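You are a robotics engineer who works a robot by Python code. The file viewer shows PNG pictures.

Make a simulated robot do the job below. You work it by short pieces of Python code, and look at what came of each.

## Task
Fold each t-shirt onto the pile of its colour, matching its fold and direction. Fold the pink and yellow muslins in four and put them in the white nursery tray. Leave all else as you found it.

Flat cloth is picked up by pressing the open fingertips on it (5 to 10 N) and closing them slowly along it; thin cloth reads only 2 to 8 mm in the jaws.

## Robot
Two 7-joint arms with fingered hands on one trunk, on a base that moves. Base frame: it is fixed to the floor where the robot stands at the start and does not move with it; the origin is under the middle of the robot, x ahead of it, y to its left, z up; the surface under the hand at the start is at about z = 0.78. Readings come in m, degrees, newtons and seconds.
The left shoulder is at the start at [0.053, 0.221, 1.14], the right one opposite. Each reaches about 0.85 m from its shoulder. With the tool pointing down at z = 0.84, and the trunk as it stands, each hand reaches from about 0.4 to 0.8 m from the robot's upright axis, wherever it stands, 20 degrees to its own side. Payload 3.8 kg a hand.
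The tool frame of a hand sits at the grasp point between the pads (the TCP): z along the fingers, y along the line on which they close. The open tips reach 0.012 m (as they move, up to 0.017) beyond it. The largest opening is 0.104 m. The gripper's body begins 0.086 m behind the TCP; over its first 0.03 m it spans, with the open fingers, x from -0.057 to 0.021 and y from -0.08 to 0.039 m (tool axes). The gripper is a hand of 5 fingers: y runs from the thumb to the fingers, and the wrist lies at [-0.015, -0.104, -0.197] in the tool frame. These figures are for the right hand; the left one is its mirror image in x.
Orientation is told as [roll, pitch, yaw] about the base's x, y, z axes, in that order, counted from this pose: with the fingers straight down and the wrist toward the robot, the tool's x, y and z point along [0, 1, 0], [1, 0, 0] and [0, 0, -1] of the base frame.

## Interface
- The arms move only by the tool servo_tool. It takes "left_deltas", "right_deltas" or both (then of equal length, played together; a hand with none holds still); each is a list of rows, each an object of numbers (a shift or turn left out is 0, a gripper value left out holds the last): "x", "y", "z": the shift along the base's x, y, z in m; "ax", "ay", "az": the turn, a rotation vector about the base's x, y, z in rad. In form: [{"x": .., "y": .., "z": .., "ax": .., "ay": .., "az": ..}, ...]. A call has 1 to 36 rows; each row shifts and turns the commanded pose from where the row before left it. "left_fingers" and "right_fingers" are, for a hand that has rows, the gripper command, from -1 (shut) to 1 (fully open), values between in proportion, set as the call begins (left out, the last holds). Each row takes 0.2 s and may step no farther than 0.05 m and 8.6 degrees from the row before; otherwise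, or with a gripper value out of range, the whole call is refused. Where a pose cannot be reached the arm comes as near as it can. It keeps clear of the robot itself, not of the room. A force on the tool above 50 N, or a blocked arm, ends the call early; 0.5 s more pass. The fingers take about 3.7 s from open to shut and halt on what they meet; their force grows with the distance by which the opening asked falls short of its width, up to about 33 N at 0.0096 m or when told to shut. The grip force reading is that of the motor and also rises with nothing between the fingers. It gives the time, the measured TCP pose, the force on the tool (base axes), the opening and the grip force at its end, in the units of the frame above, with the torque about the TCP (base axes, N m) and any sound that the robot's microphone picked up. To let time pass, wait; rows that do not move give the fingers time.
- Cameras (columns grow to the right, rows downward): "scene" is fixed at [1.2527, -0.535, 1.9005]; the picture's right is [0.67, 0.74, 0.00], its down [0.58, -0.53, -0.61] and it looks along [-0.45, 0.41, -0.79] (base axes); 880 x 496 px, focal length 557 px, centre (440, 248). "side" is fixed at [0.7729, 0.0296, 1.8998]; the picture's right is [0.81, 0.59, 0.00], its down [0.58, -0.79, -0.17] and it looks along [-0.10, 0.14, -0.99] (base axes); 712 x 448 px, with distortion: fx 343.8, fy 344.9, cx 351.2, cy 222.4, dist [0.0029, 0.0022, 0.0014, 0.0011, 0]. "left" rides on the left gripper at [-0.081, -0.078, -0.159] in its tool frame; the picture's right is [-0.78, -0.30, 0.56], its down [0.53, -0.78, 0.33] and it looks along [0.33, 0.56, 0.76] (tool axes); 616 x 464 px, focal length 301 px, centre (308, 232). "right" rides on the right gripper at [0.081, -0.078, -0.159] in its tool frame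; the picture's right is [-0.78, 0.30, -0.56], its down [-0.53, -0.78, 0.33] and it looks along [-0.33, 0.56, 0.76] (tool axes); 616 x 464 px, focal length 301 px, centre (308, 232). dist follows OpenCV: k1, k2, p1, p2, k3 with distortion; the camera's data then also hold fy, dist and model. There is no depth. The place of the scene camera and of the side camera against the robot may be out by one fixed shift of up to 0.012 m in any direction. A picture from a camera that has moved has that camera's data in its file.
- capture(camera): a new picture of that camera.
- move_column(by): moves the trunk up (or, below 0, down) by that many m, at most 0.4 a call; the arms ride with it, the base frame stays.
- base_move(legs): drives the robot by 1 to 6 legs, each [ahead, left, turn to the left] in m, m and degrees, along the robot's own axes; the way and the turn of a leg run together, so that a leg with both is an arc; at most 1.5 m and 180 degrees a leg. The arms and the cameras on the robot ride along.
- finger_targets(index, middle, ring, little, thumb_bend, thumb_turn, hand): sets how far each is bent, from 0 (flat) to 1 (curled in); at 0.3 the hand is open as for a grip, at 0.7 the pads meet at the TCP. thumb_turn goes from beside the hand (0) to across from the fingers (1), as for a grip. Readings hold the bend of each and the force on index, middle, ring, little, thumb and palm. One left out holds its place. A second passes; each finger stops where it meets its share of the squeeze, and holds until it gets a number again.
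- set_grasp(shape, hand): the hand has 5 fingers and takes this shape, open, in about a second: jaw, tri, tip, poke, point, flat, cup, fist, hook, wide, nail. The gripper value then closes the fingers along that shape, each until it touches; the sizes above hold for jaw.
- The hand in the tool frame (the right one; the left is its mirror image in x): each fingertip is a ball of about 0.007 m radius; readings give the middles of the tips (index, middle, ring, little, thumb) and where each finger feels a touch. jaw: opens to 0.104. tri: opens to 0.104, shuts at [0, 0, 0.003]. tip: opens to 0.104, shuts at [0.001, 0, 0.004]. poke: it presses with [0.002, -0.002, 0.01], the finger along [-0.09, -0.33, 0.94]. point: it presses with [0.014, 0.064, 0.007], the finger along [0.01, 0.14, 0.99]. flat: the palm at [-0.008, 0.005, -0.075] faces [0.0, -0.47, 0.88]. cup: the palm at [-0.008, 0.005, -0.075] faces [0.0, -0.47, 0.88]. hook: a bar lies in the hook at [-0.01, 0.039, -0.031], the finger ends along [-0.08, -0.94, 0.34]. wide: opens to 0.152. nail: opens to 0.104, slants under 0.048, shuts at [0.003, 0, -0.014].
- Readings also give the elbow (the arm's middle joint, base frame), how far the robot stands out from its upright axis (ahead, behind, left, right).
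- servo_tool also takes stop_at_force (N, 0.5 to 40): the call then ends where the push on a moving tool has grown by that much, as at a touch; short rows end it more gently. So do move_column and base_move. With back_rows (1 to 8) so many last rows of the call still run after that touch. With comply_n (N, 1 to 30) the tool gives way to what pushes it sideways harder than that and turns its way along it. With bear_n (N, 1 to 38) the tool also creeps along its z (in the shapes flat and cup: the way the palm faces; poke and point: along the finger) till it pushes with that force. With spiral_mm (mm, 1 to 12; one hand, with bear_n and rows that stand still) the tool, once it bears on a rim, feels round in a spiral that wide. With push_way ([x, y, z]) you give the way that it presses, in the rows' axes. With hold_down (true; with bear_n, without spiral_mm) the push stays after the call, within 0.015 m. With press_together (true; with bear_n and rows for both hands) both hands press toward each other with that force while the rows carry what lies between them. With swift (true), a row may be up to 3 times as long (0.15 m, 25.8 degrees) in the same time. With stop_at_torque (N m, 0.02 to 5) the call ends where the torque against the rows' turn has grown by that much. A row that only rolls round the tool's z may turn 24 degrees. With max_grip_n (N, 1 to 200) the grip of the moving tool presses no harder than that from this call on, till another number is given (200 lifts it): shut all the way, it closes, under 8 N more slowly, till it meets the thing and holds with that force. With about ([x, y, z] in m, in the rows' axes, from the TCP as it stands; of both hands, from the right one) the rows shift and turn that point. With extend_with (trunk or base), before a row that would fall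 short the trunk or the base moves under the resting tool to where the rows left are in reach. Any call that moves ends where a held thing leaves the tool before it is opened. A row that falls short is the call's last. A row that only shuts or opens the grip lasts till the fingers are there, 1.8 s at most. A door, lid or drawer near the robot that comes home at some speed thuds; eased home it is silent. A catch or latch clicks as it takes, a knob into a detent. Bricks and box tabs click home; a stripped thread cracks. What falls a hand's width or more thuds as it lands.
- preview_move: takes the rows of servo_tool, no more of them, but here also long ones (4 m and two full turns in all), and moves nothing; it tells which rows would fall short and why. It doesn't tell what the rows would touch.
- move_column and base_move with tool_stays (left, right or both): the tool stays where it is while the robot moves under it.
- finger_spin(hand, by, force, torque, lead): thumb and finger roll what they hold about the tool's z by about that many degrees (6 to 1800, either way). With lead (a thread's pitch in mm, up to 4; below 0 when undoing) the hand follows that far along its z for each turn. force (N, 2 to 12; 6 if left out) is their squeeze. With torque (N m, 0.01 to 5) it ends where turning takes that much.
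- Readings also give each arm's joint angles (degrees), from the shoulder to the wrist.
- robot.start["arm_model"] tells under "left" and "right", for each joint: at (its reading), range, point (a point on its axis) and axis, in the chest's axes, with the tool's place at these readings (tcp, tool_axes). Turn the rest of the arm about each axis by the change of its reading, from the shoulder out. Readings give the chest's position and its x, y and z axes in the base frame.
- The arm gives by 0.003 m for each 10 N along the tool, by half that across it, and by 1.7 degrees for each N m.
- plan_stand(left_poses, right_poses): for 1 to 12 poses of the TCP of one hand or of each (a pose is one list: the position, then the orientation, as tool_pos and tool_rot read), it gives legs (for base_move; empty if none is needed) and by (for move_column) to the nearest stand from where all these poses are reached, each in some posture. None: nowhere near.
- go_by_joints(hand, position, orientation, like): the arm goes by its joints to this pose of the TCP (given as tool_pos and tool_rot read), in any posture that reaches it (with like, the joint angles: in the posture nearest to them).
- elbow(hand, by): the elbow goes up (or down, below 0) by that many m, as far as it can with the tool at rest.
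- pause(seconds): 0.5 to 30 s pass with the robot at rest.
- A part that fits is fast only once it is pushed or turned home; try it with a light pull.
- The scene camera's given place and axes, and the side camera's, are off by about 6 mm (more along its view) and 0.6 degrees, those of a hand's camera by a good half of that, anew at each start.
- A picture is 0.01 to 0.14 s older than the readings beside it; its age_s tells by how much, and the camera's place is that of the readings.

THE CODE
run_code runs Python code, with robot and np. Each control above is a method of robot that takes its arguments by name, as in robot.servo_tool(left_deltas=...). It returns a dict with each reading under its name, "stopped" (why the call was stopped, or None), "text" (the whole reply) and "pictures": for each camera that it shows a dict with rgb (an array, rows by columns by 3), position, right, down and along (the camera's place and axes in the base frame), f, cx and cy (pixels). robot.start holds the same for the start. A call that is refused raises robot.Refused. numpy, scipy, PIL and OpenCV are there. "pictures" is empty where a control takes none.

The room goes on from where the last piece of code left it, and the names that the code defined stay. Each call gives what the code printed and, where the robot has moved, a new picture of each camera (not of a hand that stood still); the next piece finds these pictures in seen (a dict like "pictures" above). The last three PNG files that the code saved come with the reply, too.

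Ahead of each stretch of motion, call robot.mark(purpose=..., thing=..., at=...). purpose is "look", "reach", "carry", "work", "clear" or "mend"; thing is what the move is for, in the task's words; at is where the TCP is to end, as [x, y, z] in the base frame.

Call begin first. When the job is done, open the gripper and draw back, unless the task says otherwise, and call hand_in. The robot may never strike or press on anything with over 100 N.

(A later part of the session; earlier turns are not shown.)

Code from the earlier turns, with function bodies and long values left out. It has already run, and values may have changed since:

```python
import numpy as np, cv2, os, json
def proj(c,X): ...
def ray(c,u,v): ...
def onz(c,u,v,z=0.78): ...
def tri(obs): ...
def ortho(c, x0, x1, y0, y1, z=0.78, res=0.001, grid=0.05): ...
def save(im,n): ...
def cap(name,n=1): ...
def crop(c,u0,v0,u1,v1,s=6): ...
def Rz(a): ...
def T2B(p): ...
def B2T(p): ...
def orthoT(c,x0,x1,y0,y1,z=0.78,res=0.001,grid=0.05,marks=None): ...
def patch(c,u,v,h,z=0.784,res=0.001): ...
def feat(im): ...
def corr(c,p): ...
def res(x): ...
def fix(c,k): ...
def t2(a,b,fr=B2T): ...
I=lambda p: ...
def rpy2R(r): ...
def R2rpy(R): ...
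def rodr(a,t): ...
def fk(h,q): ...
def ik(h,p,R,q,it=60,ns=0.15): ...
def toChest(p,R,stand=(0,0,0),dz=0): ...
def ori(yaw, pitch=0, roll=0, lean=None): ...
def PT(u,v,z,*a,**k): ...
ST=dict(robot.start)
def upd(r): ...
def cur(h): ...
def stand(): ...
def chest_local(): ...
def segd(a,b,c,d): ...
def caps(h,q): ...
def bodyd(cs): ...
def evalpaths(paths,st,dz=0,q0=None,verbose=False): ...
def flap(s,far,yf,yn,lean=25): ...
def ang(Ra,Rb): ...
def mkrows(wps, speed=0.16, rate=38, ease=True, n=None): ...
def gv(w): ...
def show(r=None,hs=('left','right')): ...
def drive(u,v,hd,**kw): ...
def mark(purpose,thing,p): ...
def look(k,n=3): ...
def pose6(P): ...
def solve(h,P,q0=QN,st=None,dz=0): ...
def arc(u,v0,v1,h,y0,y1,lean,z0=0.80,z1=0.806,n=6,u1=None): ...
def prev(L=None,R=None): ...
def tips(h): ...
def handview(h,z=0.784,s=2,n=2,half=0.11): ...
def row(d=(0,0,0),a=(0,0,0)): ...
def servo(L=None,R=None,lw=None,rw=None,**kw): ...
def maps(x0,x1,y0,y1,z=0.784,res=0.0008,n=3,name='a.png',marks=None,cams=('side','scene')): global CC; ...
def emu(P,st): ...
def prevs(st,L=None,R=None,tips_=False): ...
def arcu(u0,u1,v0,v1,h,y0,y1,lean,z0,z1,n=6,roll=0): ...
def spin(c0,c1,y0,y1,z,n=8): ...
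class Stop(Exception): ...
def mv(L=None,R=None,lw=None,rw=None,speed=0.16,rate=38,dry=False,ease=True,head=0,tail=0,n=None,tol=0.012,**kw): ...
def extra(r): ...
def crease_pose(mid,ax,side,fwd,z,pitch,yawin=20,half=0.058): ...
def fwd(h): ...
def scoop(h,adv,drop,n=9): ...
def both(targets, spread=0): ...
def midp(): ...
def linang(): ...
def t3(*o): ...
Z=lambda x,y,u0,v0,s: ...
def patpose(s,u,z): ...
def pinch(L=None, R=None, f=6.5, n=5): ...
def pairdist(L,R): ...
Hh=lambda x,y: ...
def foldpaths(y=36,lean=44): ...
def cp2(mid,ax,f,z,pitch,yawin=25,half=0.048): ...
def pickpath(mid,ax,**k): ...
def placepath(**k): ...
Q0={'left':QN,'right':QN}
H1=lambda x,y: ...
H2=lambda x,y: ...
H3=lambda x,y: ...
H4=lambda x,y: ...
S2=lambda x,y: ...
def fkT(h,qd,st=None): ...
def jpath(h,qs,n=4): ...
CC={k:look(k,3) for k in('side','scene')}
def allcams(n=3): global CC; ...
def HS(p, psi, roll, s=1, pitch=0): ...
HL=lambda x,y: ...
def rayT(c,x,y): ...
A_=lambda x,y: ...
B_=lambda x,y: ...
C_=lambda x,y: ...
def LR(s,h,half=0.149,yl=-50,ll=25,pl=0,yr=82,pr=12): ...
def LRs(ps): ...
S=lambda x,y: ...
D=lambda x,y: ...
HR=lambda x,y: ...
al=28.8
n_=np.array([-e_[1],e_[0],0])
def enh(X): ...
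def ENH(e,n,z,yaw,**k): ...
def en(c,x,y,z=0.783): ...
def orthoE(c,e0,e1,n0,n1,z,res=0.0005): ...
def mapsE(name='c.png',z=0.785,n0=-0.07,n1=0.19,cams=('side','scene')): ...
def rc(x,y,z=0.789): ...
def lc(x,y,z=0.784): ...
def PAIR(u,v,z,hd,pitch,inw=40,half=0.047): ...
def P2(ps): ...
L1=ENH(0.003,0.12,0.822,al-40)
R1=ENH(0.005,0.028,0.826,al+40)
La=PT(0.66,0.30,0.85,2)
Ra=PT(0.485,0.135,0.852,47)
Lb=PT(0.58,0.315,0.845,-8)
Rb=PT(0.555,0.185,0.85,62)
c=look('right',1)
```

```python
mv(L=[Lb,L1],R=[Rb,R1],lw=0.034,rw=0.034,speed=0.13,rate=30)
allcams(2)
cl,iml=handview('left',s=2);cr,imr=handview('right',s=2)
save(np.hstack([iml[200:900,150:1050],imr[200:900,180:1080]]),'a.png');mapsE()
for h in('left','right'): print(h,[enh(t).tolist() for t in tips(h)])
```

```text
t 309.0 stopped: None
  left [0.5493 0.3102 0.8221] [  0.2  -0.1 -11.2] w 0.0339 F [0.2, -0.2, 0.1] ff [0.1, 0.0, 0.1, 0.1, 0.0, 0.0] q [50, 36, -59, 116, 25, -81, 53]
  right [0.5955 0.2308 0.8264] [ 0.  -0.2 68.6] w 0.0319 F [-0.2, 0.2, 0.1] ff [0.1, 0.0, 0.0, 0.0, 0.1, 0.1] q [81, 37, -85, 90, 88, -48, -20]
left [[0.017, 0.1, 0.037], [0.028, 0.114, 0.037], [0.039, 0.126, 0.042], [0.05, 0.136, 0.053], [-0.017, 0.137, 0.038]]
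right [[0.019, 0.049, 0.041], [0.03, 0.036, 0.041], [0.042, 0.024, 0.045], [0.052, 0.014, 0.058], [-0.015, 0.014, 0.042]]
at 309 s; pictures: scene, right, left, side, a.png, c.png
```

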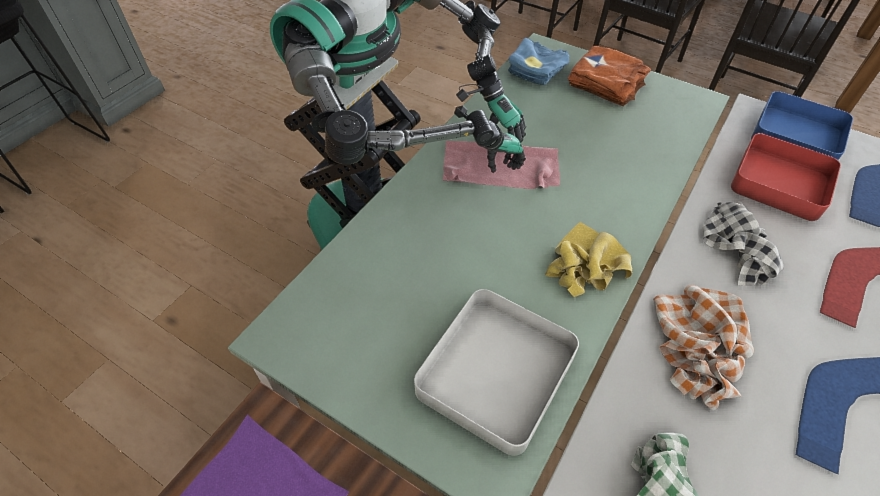

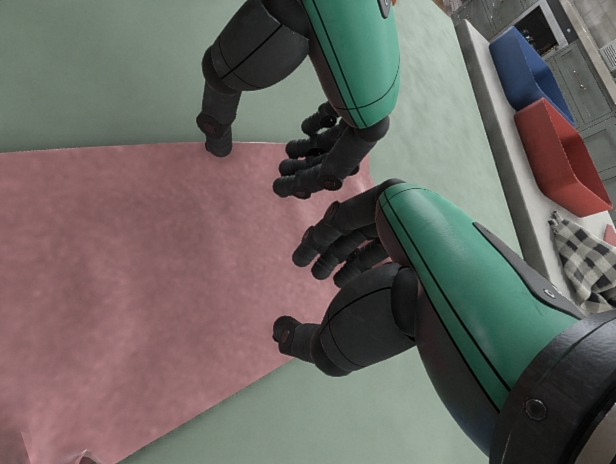

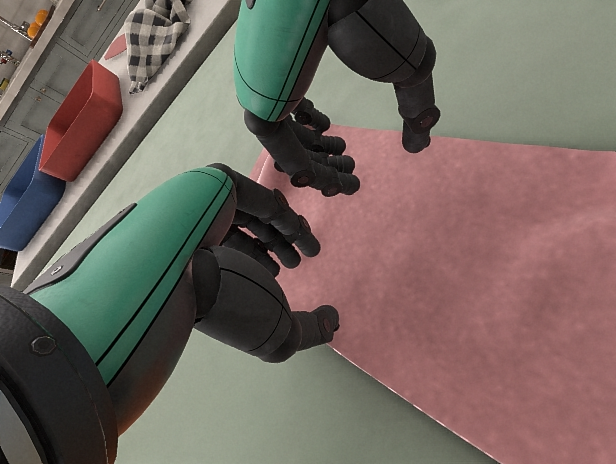

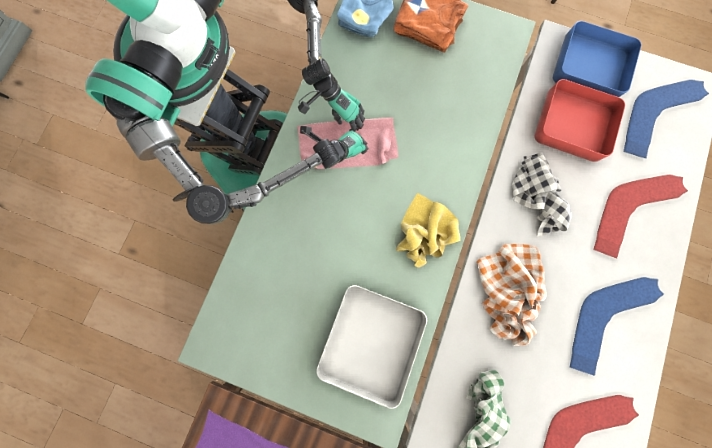

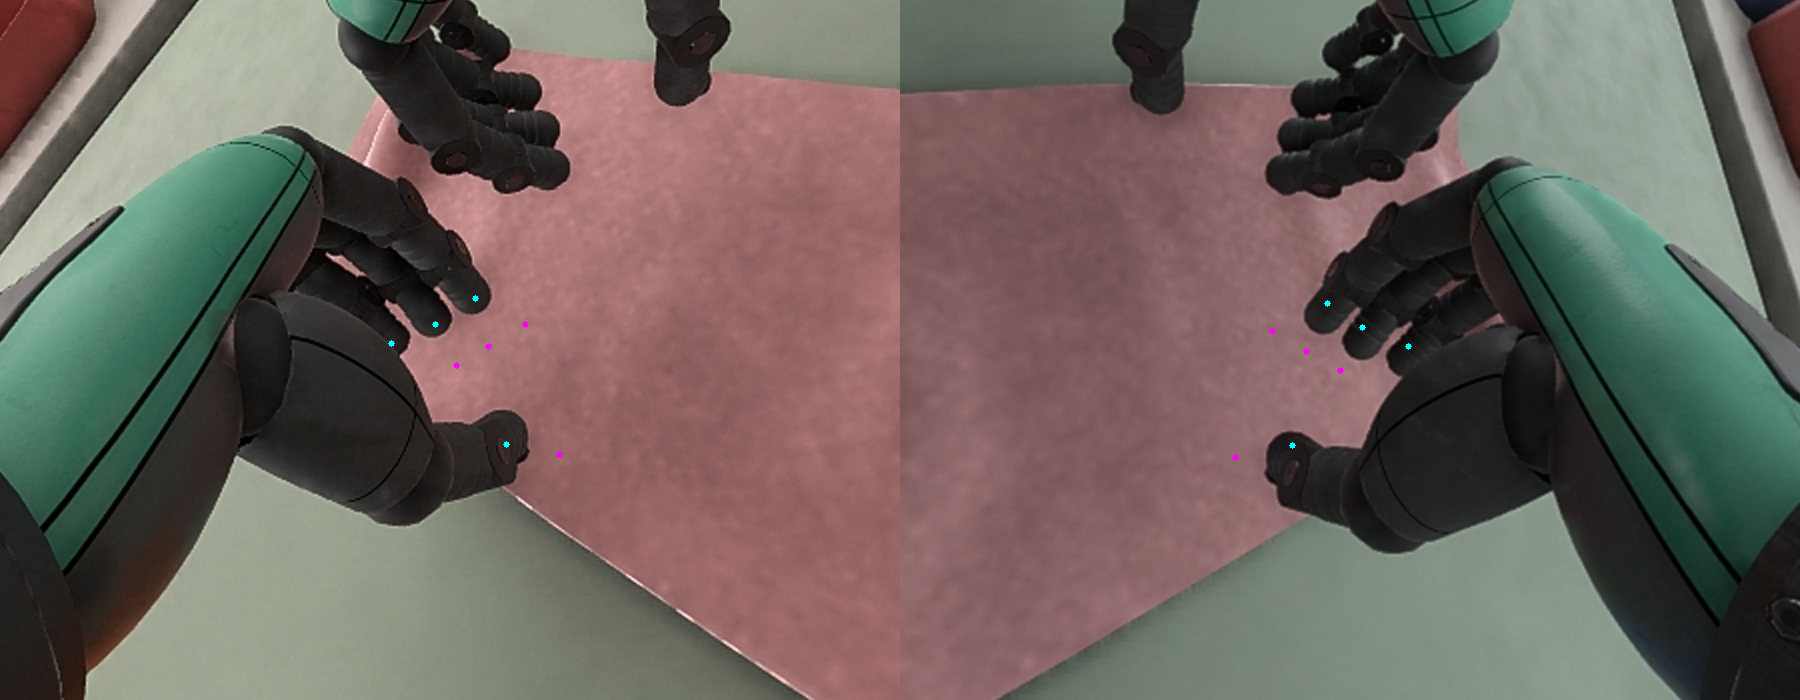

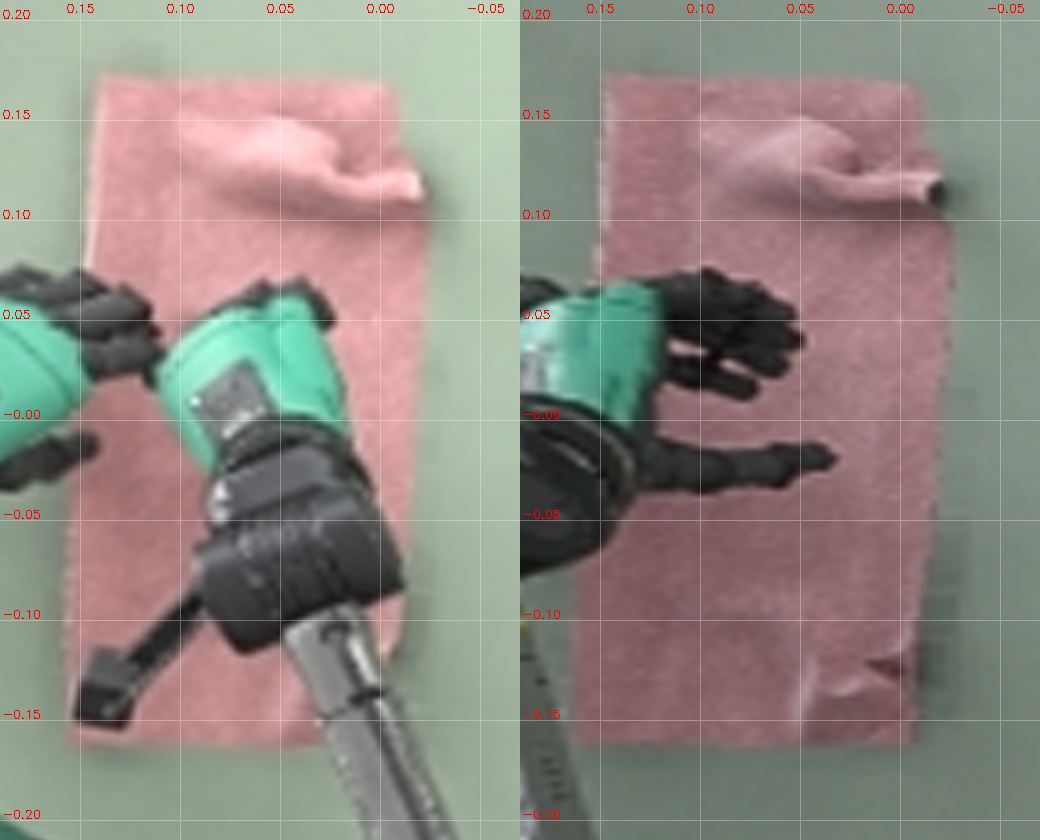

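```python
mark('reach','pink muslin',ENH(0.003,0.12,0.792,0))
r=pinch(L=((0,0,-0.027),0),R=((0,0,-0.025),0),f=7)
allcams(2)
save(np.hstack([cv2.resize(CC['left']['rgb'],None,fx=2,fy=2)[200:900,150:1050],cv2.resize(CC['right']['rgb'],None,fx=2,fy=2)[200:900,180:1080]]),'a.png');mapsE()
```

```text
t 310.3 stopped: None
  left [0.55   0.309  0.7904] [  0.1  -0.1 -11.2] w 0.0353 F [-1.0, 1.1, 9.2] ff [0.0, 0.0, 0.0, 0.0, 0.0, 0.0] q [47, 36, -61, 113, 22, -76, 53]
  right [0.5958 0.2311 0.7986] [-0.3 -0.4 68.6] w 0.0342 F [0.8, -0.9, 9.3] ff [0.0, 0.0, 0.0, 0.0, 0.1, 0.0] q [78, 36, -86, 88, 86, -46, -22]
t 314.0 stopped: None
  left [0.5503 0.3093 0.7902] [  0.1  -0.5 -11.2] w 0.0 F [-1.0, 1.1, 8.1] ff [0.0, 0.0, 0.0, 0.1, 0.0, 0.1] q [47, 36, -61, 113, 21, -76, 53]
  right [0.5965 0.2314 0.7994] [-0.4 -0.6 68.6] w 0.0 F [1.0, -0.3, 7.0] ff [0.0, 0.1, 0.0, 0.0, 0.0, 0.0] q [78, 36, -86, 88, 86, -46, -22]
at 314 s; pictures: scene, right, left, side, a.png, c.png
```

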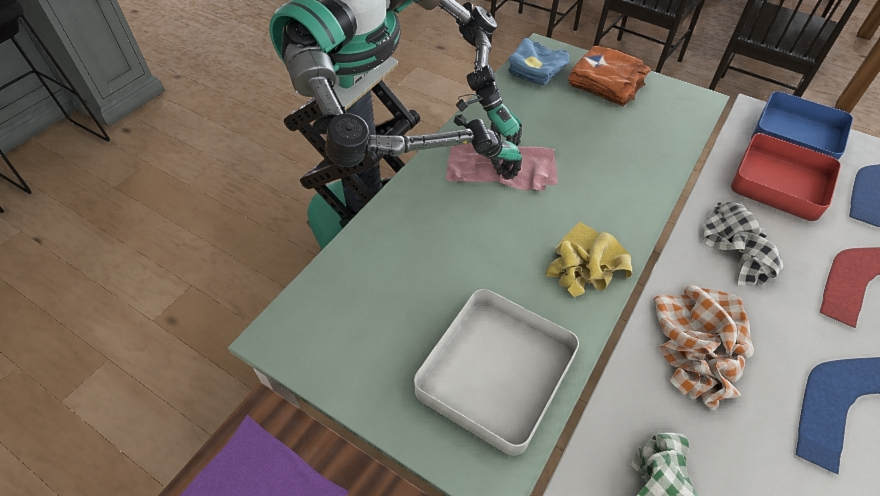

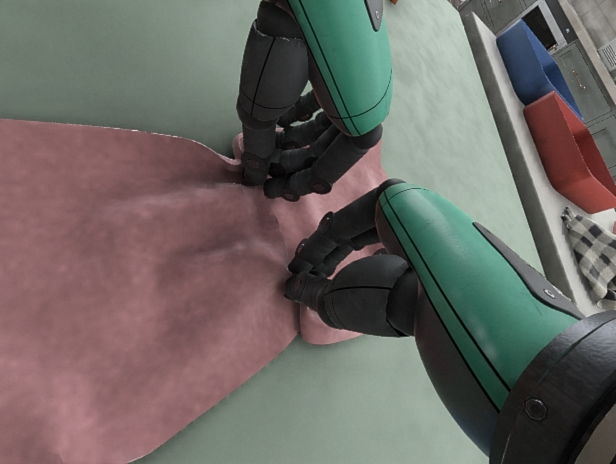

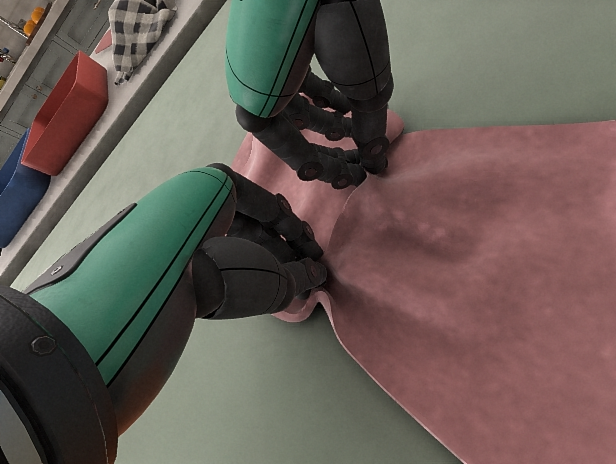

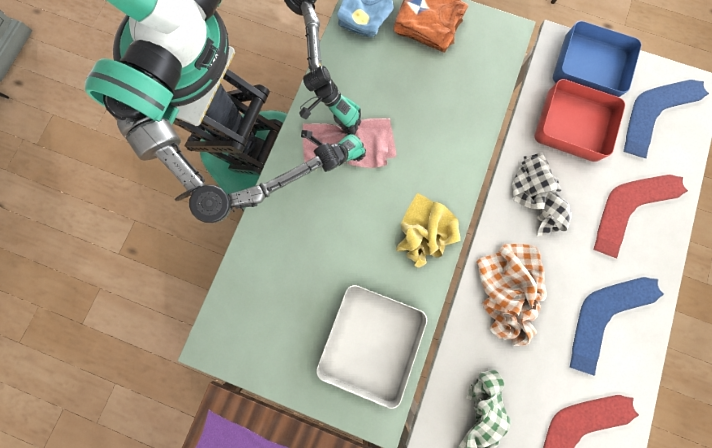

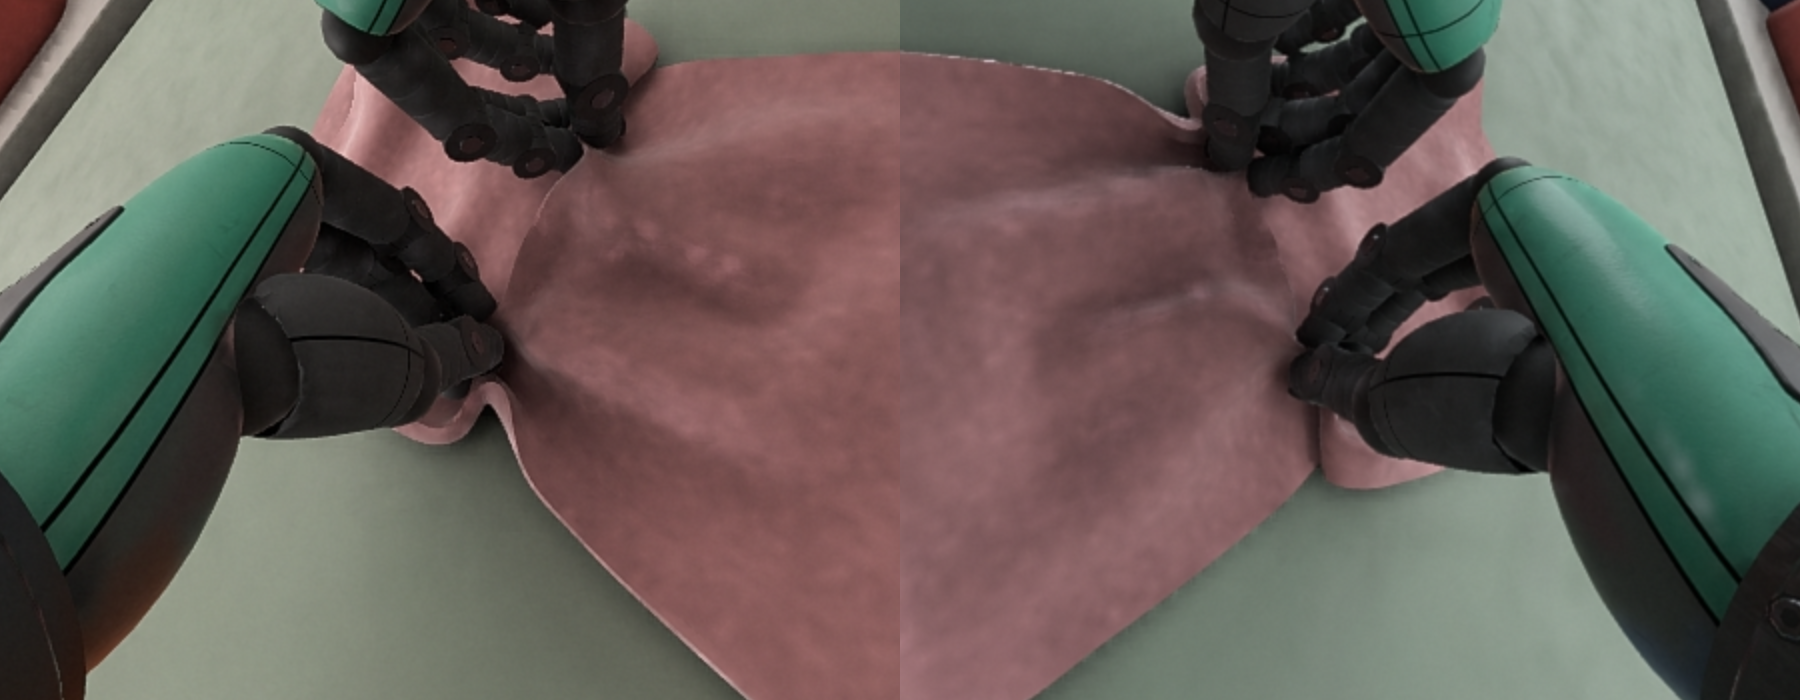

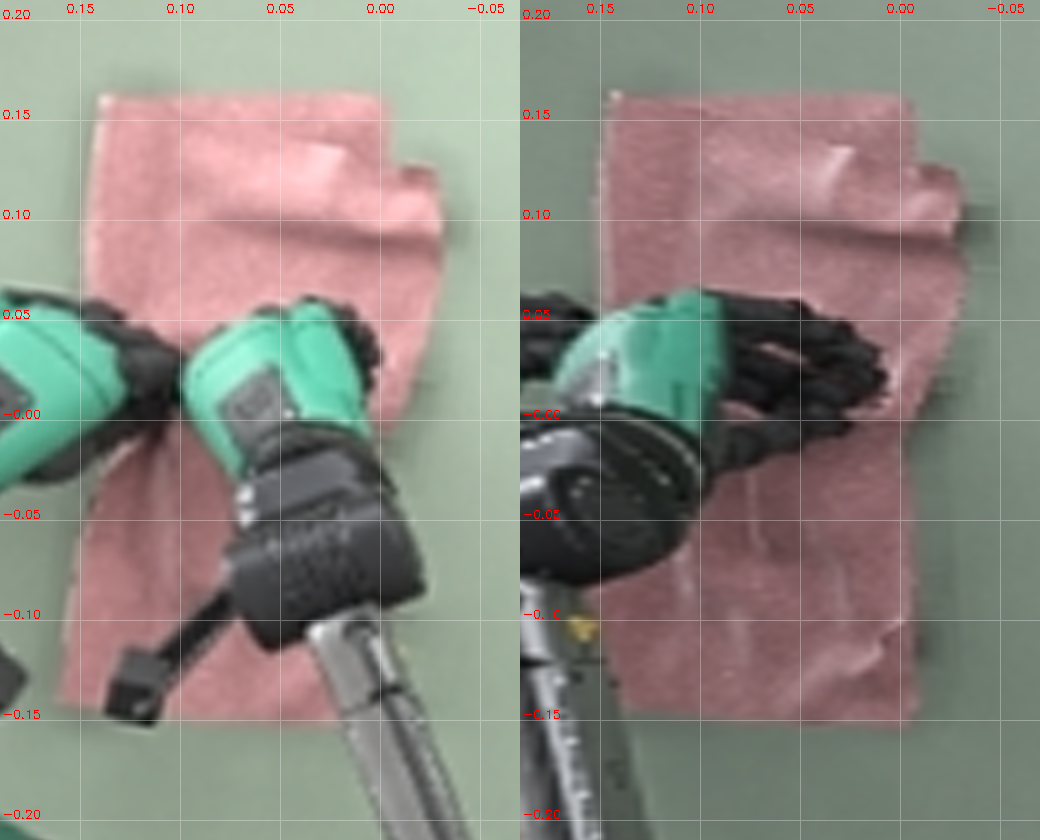

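```python
m=midp();print(m)
mark('work','pink muslin',(np.array([m[0],m[1],1.0]),))
L,R=both([(m[0],m[1],m[2]+0.02,0,0),(m[0],m[1],m[2]+0.075,0,0)],spread=0.002)
mv(L=L,R=R,speed=0.08)
allcams(2)
save(np.hstack([cv2.resize(CC['left']['rgb'],None,fx=2,fy=2)[100:900,150:1050],cv2.resize(CC['right']['rgb'],None,fx=2,fy=2)[100:900,180:1080]]),'a.png');save(crop(CC['scene'],430,100,580,210,8),'b.png')
```

```text
[0.5734 0.2703 0.7948]
t 315.8 stopped: None
  left [0.5503 0.3104 0.8614] [  0.2  -0.1 -11.2] w 0.0 F [0.6, -0.6, -0.1] ff [0.0, 0.0, 0.0, 0.0, 0.0, 0.0] q [52, 35, -56, 119, 28, -86, 51]
  right [0.5963 0.2299 0.8707] [ 0.  -0.3 68.7] w 0.0 F [-0.6, 0.6, -0.1] ff [0.0, 0.0, 0.0, 0.0, 0.0, 0.1] q [83, 38, -82, 93, 88, -54, -18]
at 316 s; pictures: scene, right, left, side, a.png, b.png
```

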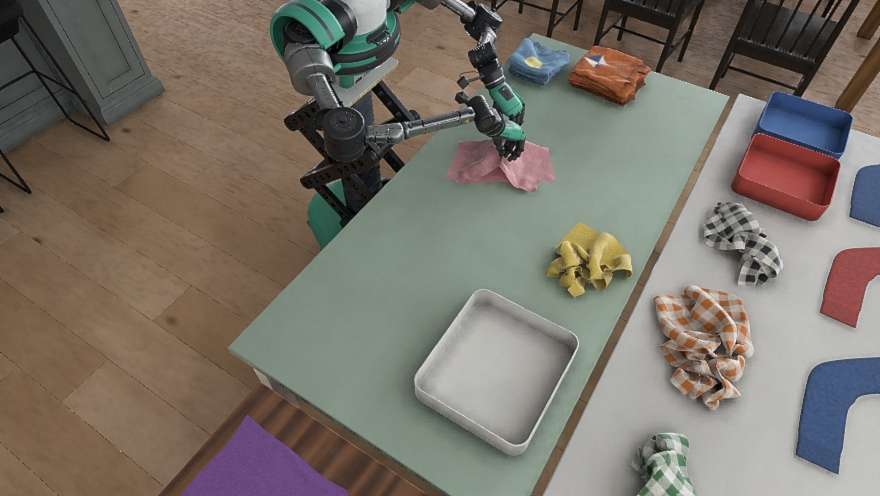

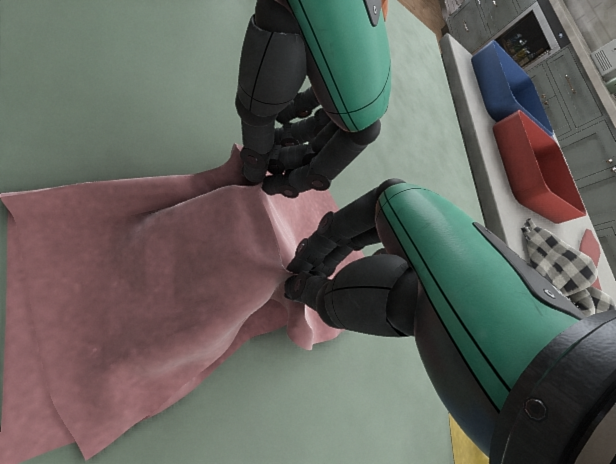

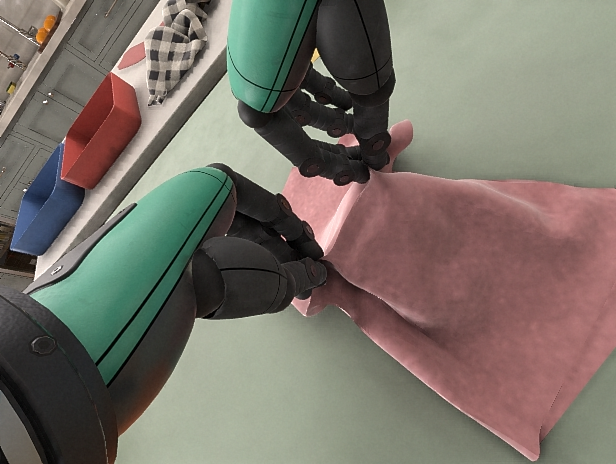

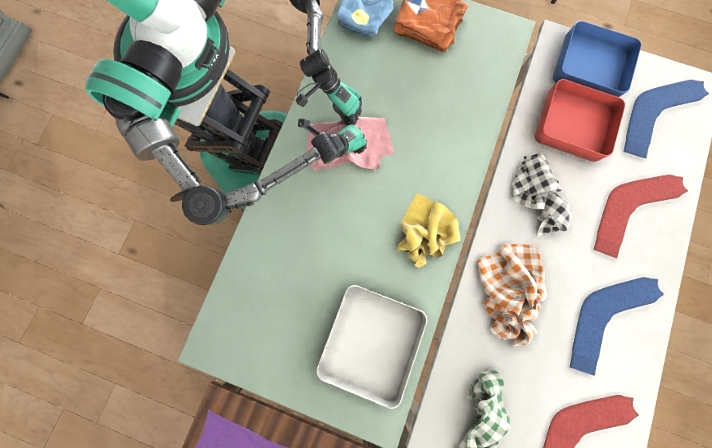

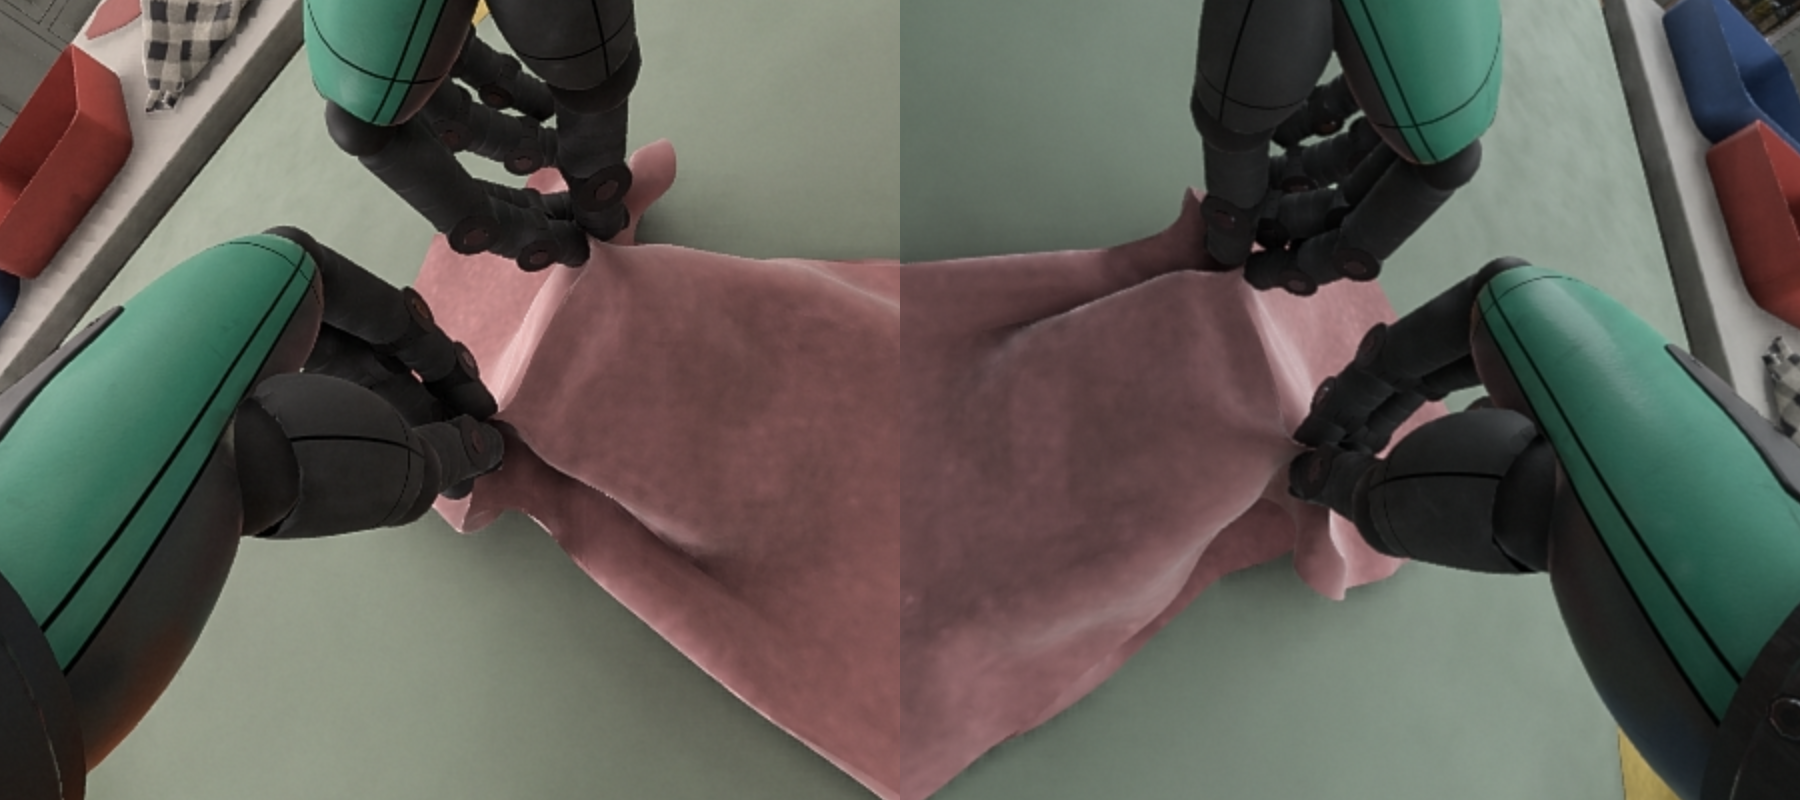

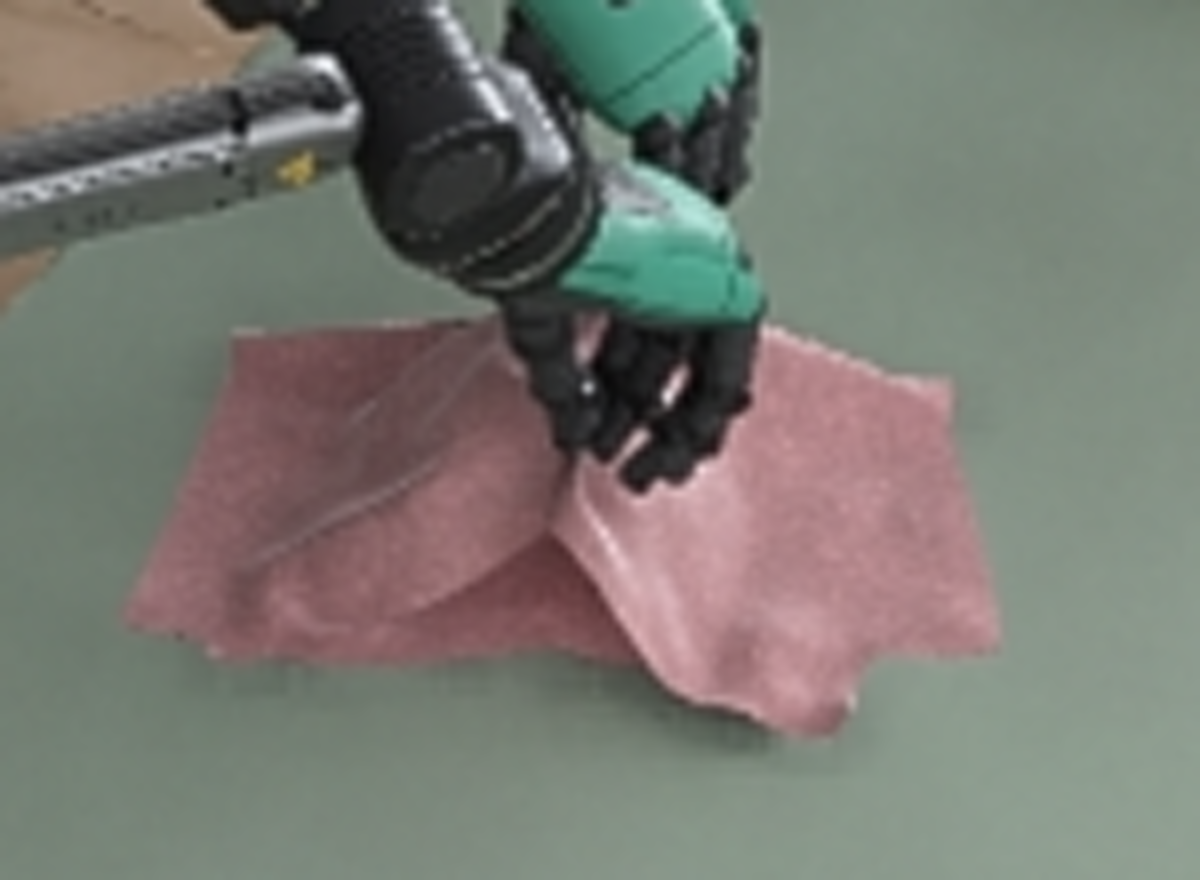

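```python
allcams(4);mapsE()
save(np.hstack([crop(CC['left'],240,100,616,464,2.5),crop(CC['right'],0,100,376,464,2.5)]),'a.png')
for xy in [(125,605),(1000,648),(235,338),(952,380),(560,650),(210,657),(835,735)]:
    print(xy,en(CC['scene'],430+(xy[0]+.5)/8-.5,100+(xy[1]+.5)/8-.5))
```

```text
(125, 605) [-0.155  0.015  0.002]
(1000, 648) [0.156 0.011 0.002]
(235, 338) [-0.121  0.16   0.002]
(952, 380) [0.148 0.152 0.002]
(560, 650) [0.    0.001 0.002]
(210, 657) [-0.123 -0.01   0.002]
(835, 735) [ 0.096 -0.035  0.002]
at 316 s; pictures: c.png, a.png
```

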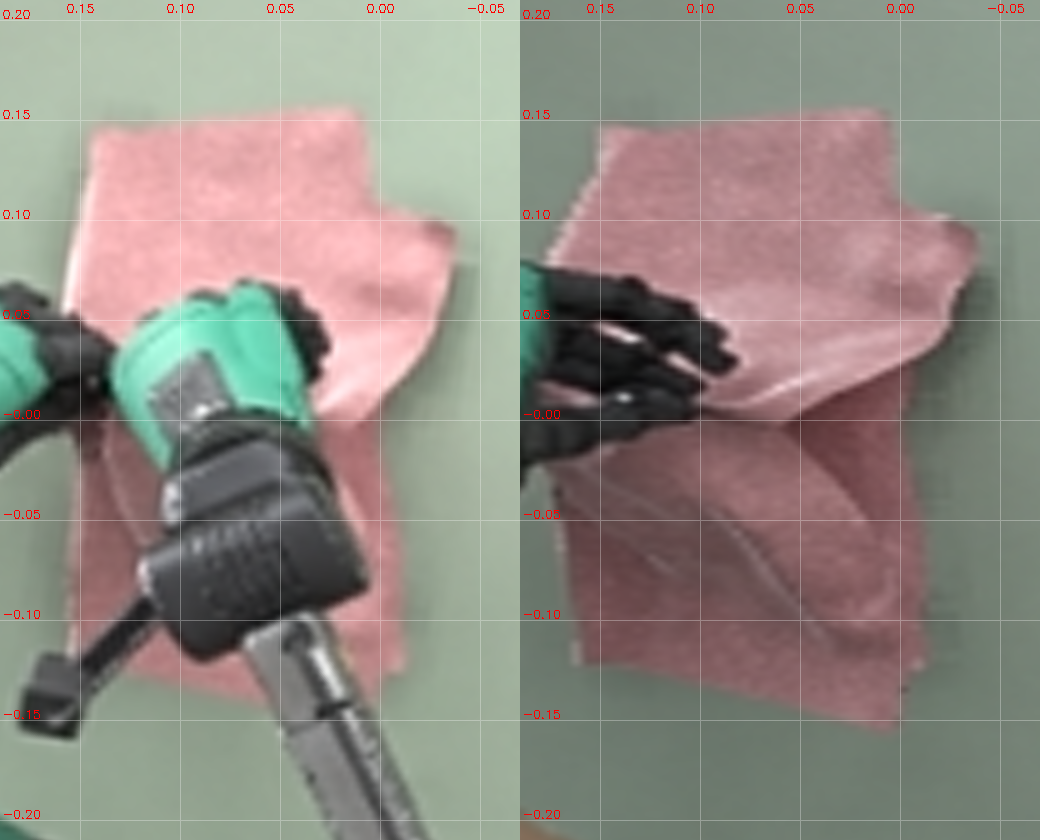

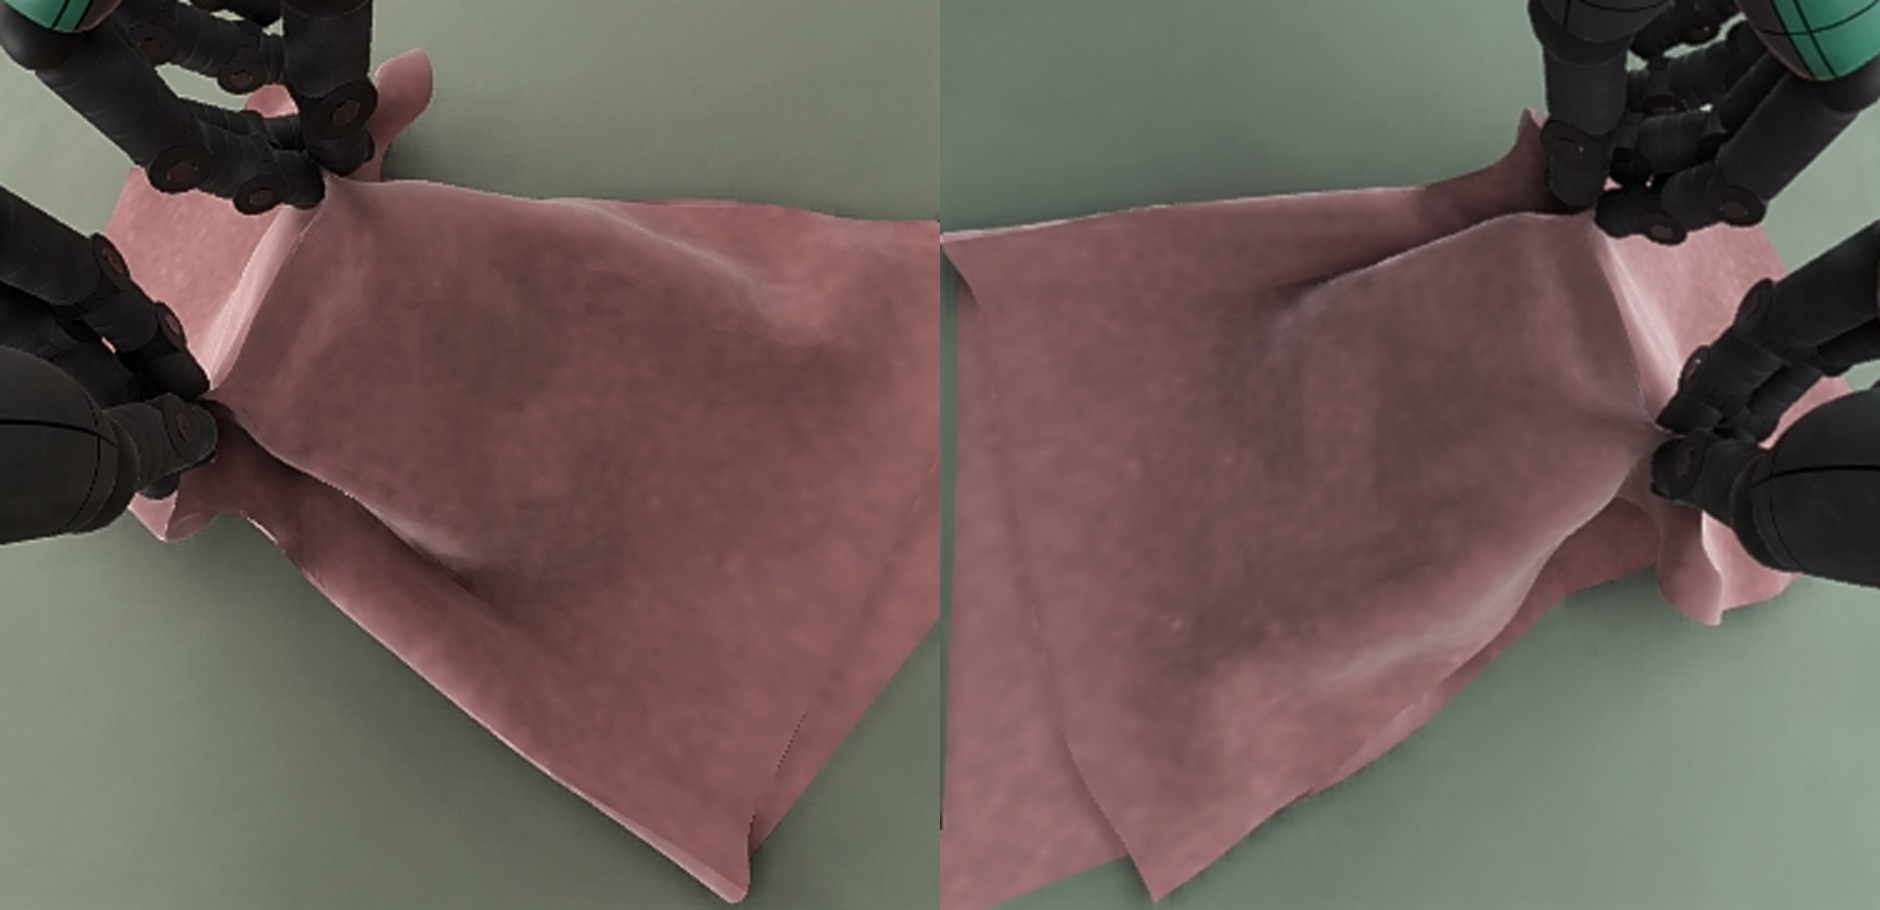

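```python
def PL(e,n,z,inw=25,ln=9): return ENH(e,n,z,al-inw,lean=(n_[0],n_[1],ln))
def PR(e,n,z,inw=25,ln=9): return ENH(e,n,z,al+inw,lean=(-n_[0],-n_[1],ln))
L2=PL(0.003,0.127,0.803);R2=PR(0.005,0.031,0.811)
print(evalpaths({'left':[L2],'right':[R2]},stand(),verbose=True))
ok=mv(L=[L2],R=[R2],speed=0.045,rate=15,dry=True)
if ok:
    mark('mend','pink muslin',L2)
    mv(L=[L2],R=[R2],speed=0.045,rate=15)
    allcams(2);mapsE()
    save(np.hstack([cv2.resize(CC['left']['rgb'],None,fx=2,fy=2)[100:900,150:1050],cv2.resize(CC['right']['rgb'],None,fx=2,fy=2)[100:900,180:1080]]),'a.png');save(crop(CC['scene'],430,100,580,210,8),'b.png')
```

```text
left [0.547 0.316 0.803] [ 42.  38. -58. 119.  14. -79.  70.] 0.0
right [0.595 0.233 0.811] [ 70.  38. -76.  92.  79. -46.  -4.] 0.0
{'mg': 25, 'er': np.float64(0.0), 'body': np.float64(0.183), 'arms': np.float64(0.016), 'elb': np.float64(0.94)}
rows 8 every row is in reach
t 317.9 stopped: None
  left [0.546  0.3169 0.8027] [-8.2 -3.8  3.9] w 0.0 F [0.3, -0.6, 0.0] ff [0.0, 0.0, 0.0, 0.0, 0.1, 0.0] q [41, 37, -57, 119, 14, -79, 69]
  right [0.5953 0.2328 0.8103] [ 7.9 -3.7 53.5] w 0.0 F [-0.3, 0.4, 0.1] ff [0.1, 0.0, 0.0, 0.1, 0.1, 0.1] q [76, 39, -84, 92, 82, -42, -3]
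at 318 s; pictures: scene, right, left, side, c.png, a.png, b.png
```

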